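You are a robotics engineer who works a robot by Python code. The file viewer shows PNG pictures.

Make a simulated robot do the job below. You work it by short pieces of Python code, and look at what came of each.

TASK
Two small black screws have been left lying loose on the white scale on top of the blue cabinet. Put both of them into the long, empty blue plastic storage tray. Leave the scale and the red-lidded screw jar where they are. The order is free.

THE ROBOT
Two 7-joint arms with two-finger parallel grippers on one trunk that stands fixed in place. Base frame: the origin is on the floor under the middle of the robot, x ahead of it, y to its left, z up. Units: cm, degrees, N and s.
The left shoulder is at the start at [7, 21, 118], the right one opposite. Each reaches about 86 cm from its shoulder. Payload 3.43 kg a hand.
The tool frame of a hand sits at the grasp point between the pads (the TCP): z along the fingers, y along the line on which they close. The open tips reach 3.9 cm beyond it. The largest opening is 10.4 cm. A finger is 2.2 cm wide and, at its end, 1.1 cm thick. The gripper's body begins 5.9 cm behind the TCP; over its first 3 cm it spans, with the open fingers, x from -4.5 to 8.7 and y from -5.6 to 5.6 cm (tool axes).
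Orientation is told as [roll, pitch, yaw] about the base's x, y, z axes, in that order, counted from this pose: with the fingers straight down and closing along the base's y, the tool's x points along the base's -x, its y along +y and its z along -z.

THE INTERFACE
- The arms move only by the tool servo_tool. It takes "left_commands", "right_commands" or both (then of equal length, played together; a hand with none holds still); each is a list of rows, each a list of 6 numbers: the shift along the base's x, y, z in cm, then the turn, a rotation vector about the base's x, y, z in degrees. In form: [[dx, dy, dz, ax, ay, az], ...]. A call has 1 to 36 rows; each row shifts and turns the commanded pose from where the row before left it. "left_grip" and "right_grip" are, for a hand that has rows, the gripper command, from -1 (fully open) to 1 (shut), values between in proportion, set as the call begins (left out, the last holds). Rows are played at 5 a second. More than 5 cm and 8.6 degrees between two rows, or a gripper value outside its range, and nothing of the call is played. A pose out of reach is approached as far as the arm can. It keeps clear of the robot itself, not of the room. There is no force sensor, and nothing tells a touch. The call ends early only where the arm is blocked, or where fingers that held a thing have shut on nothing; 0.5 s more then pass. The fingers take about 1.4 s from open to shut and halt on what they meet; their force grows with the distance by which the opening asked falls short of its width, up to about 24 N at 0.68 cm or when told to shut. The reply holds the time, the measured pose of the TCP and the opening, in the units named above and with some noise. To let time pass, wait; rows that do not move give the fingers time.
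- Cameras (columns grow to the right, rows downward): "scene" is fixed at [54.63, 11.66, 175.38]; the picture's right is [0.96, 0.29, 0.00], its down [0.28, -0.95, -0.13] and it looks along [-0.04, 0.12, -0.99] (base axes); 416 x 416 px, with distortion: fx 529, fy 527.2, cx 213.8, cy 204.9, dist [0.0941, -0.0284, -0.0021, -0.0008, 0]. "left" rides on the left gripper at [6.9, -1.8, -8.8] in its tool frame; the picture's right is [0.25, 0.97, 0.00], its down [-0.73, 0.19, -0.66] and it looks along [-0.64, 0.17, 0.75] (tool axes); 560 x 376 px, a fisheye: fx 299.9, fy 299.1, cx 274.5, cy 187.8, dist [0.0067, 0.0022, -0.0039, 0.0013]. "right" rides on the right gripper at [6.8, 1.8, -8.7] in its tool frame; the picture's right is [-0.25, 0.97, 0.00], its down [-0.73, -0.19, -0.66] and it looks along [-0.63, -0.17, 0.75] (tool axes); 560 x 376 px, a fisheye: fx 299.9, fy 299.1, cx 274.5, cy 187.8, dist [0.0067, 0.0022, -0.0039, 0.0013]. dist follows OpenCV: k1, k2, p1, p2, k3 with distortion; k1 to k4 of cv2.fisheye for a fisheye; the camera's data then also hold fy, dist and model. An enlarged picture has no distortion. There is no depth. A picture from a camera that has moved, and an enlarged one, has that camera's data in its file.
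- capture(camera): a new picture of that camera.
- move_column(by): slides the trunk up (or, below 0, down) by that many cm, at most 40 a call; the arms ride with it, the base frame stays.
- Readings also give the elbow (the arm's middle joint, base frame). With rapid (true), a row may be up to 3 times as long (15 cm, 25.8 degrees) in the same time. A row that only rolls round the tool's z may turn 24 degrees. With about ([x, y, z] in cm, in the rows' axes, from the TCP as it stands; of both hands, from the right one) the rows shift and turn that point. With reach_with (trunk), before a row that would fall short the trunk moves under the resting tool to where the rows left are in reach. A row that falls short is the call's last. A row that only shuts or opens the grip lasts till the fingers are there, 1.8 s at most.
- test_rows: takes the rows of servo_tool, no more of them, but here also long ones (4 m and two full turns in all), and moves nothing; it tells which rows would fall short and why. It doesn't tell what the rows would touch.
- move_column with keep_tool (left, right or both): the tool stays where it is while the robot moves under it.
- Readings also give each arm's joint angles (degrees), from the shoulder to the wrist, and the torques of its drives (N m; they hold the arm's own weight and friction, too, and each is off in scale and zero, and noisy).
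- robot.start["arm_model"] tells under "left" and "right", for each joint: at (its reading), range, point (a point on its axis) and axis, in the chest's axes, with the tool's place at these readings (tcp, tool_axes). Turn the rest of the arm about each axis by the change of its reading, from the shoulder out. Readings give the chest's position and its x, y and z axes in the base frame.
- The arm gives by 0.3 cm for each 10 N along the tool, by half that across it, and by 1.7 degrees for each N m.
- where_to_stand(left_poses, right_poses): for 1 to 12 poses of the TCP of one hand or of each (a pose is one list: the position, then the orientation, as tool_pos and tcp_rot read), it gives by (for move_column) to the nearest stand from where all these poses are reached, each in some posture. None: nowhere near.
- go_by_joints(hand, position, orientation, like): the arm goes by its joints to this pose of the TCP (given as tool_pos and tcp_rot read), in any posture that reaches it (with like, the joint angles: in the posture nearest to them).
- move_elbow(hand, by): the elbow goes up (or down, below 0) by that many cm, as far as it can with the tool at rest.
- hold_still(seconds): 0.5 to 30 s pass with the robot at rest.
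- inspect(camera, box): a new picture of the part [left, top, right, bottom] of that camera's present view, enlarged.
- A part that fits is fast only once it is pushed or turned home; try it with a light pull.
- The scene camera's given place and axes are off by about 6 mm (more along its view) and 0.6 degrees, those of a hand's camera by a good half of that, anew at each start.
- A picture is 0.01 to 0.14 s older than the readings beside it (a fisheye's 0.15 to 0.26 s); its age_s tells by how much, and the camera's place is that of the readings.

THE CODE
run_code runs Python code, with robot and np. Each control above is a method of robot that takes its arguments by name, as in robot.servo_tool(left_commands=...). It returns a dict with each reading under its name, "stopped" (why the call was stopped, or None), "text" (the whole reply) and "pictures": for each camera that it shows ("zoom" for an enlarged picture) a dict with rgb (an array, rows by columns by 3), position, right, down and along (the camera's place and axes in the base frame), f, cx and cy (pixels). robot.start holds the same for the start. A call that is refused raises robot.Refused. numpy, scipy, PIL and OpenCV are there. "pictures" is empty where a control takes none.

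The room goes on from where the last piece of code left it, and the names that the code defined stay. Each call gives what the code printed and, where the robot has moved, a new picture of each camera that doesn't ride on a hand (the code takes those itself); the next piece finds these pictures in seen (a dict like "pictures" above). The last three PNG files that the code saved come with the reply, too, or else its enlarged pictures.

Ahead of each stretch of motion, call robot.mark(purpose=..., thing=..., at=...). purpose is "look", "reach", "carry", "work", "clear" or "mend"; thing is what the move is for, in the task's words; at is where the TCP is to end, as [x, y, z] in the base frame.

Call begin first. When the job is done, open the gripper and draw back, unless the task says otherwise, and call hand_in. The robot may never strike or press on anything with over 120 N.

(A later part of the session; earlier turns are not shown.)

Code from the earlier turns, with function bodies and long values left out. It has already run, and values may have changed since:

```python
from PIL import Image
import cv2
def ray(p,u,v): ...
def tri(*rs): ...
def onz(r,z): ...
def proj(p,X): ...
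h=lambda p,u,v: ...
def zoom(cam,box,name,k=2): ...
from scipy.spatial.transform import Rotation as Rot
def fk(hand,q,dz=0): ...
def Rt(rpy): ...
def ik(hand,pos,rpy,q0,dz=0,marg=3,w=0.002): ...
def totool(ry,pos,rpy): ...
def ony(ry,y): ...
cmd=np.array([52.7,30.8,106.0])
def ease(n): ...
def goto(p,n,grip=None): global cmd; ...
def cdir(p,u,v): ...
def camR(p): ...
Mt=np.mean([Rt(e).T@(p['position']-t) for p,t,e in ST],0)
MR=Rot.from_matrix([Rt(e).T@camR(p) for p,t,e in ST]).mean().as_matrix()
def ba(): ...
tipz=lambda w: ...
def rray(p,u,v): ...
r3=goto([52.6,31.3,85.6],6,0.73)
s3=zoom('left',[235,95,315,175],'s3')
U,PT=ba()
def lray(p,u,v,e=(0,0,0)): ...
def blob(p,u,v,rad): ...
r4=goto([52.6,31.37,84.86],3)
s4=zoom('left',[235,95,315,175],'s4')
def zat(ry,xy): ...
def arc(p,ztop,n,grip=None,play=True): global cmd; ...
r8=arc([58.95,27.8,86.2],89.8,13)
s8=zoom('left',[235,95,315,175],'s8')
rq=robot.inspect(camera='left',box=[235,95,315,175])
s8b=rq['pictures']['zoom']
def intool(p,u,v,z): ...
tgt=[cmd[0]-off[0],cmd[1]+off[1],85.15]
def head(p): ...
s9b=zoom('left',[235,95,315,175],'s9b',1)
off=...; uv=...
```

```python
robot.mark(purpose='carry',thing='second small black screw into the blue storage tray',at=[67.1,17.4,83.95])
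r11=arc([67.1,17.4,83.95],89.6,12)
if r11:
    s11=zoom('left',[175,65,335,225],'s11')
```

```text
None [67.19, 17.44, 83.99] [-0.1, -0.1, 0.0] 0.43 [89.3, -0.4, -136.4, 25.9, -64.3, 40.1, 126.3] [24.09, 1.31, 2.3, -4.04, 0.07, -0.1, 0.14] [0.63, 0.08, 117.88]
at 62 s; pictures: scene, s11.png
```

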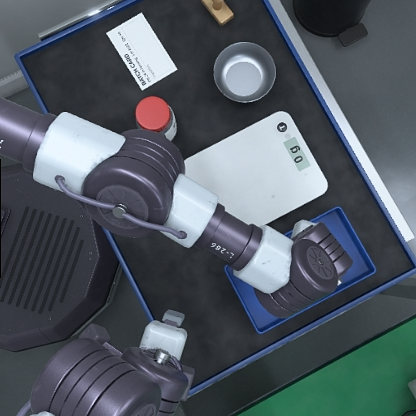

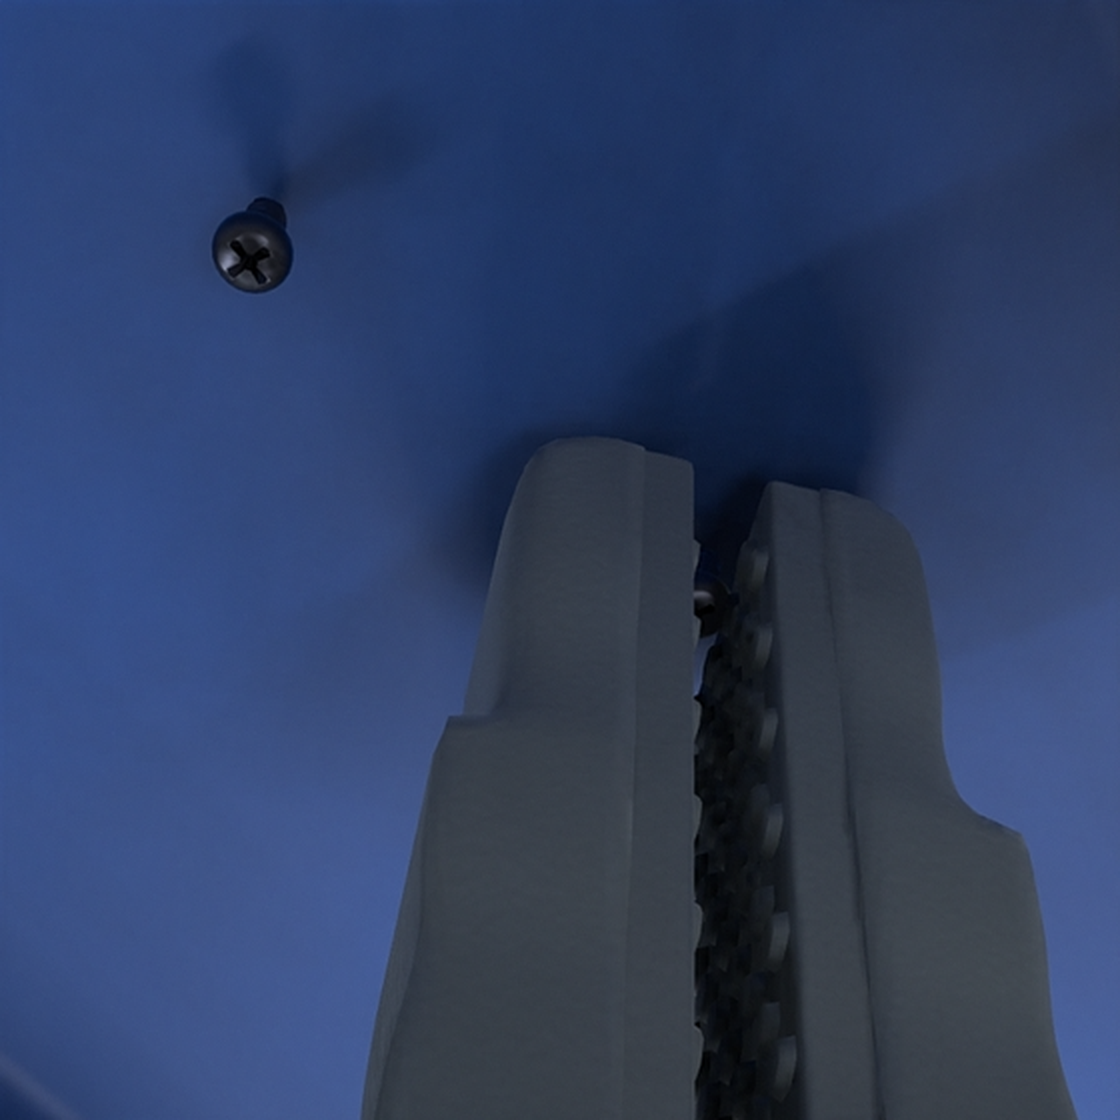

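```python
print(robot.test_rows(left_commands=[[-.5,0,6,0,0,0],[-10.6,9.6,9,0,0,0]])['text'])
robot.mark(purpose='clear',thing='second small black screw in the blue storage tray',at=[56,27,99])
r12=robot.servo_tool(left_commands=[[0]*6],left_grip=0.72);print(r12['stopped'],r12['left_gripper_width'])
goto([66.6,17.4,90],5)
goto([56,27,99],9,-1.0)
L13=robot.capture(camera='left')['pictures']['left'];Image.fromarray(L13['rgb']).resize((1120,752),Image.LANCZOS).save('L13.png')
e1=zoom('scene',[220,190,380,350],'e1')
```

```text
every row is in reach
None 1.45
None [66.71, 17.29, 90.02] [-0.2, -0.1, 0.0] 1.45 [97.2, 3.9, -128.0, 36.5, -71.6, 34.0, 125.8] [23.06, 2.25, 3.44, -3.6, 0.03, -0.24, 0.17] [0.65, -0.11, 118.09]
None [55.98, 26.94, 99.09] [0.1, -0.2, -0.2] 10.39 [115.9, 33.7, -120.4, 86.6, -75.8, 21.8, 139.8] [18.45, -1.27, 6.95, -2.76, 0.04, -0.12, 0.13] [0.58, 0.14, 117.96]
at 69 s; pictures: scene, L13.png, e1.png
```

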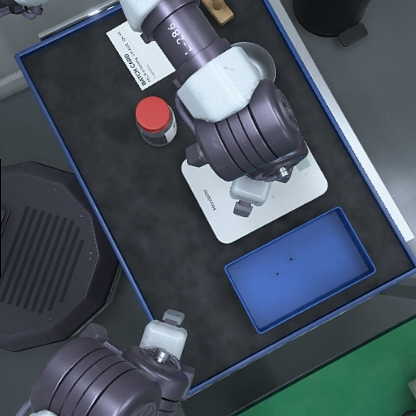

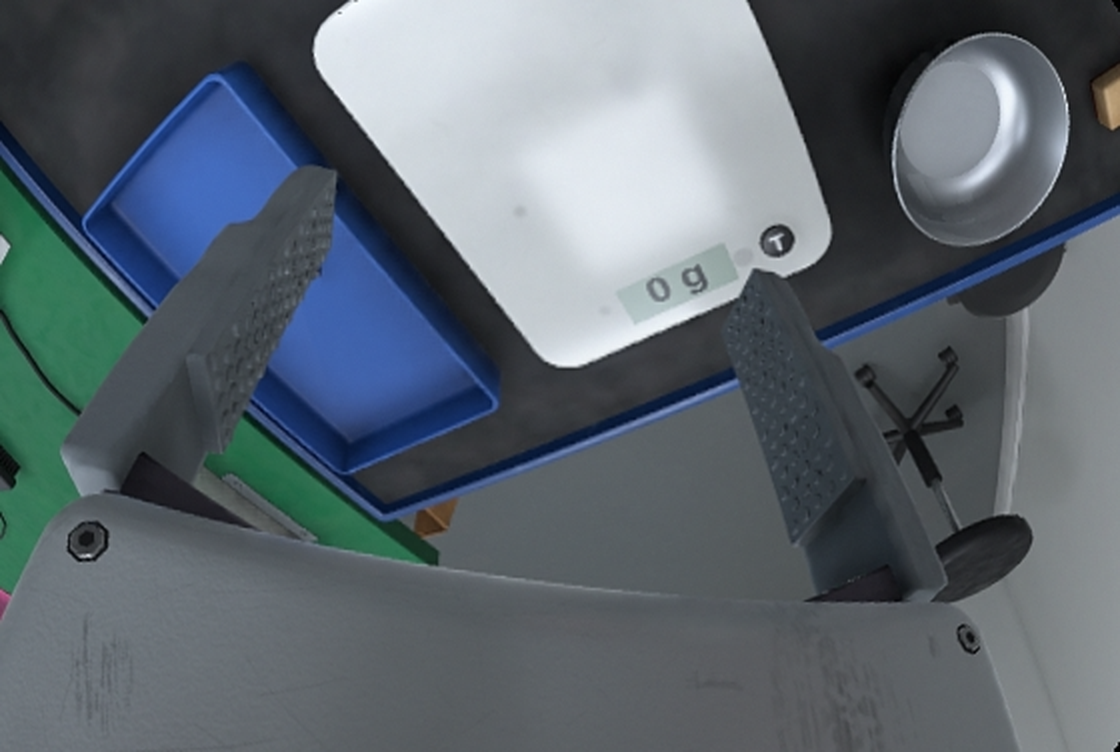

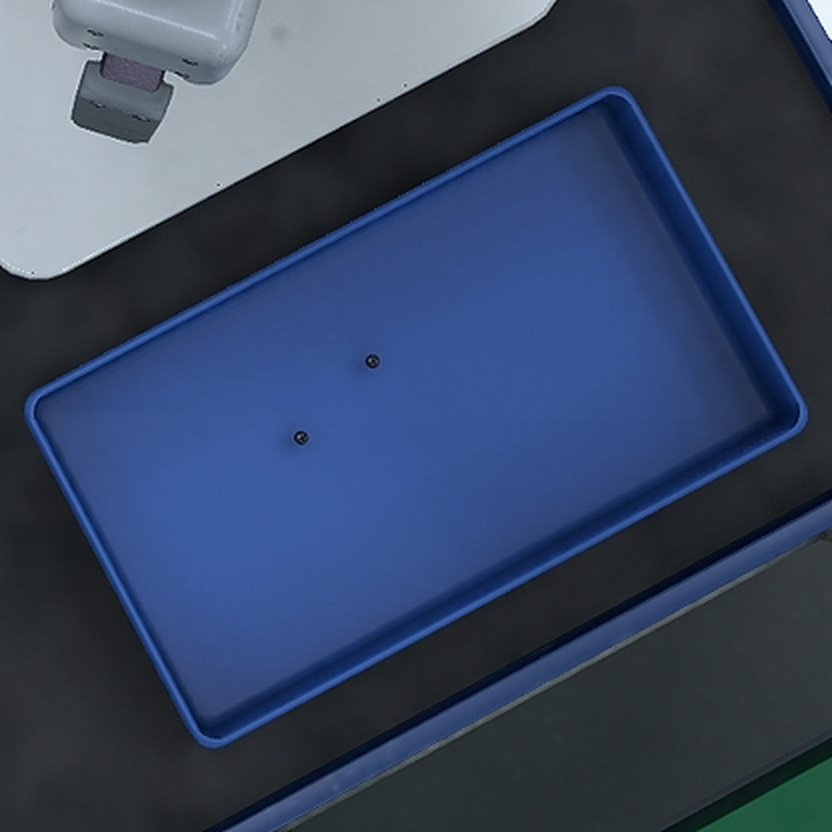

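Request:
hand_in()

```text
Handed in.
```

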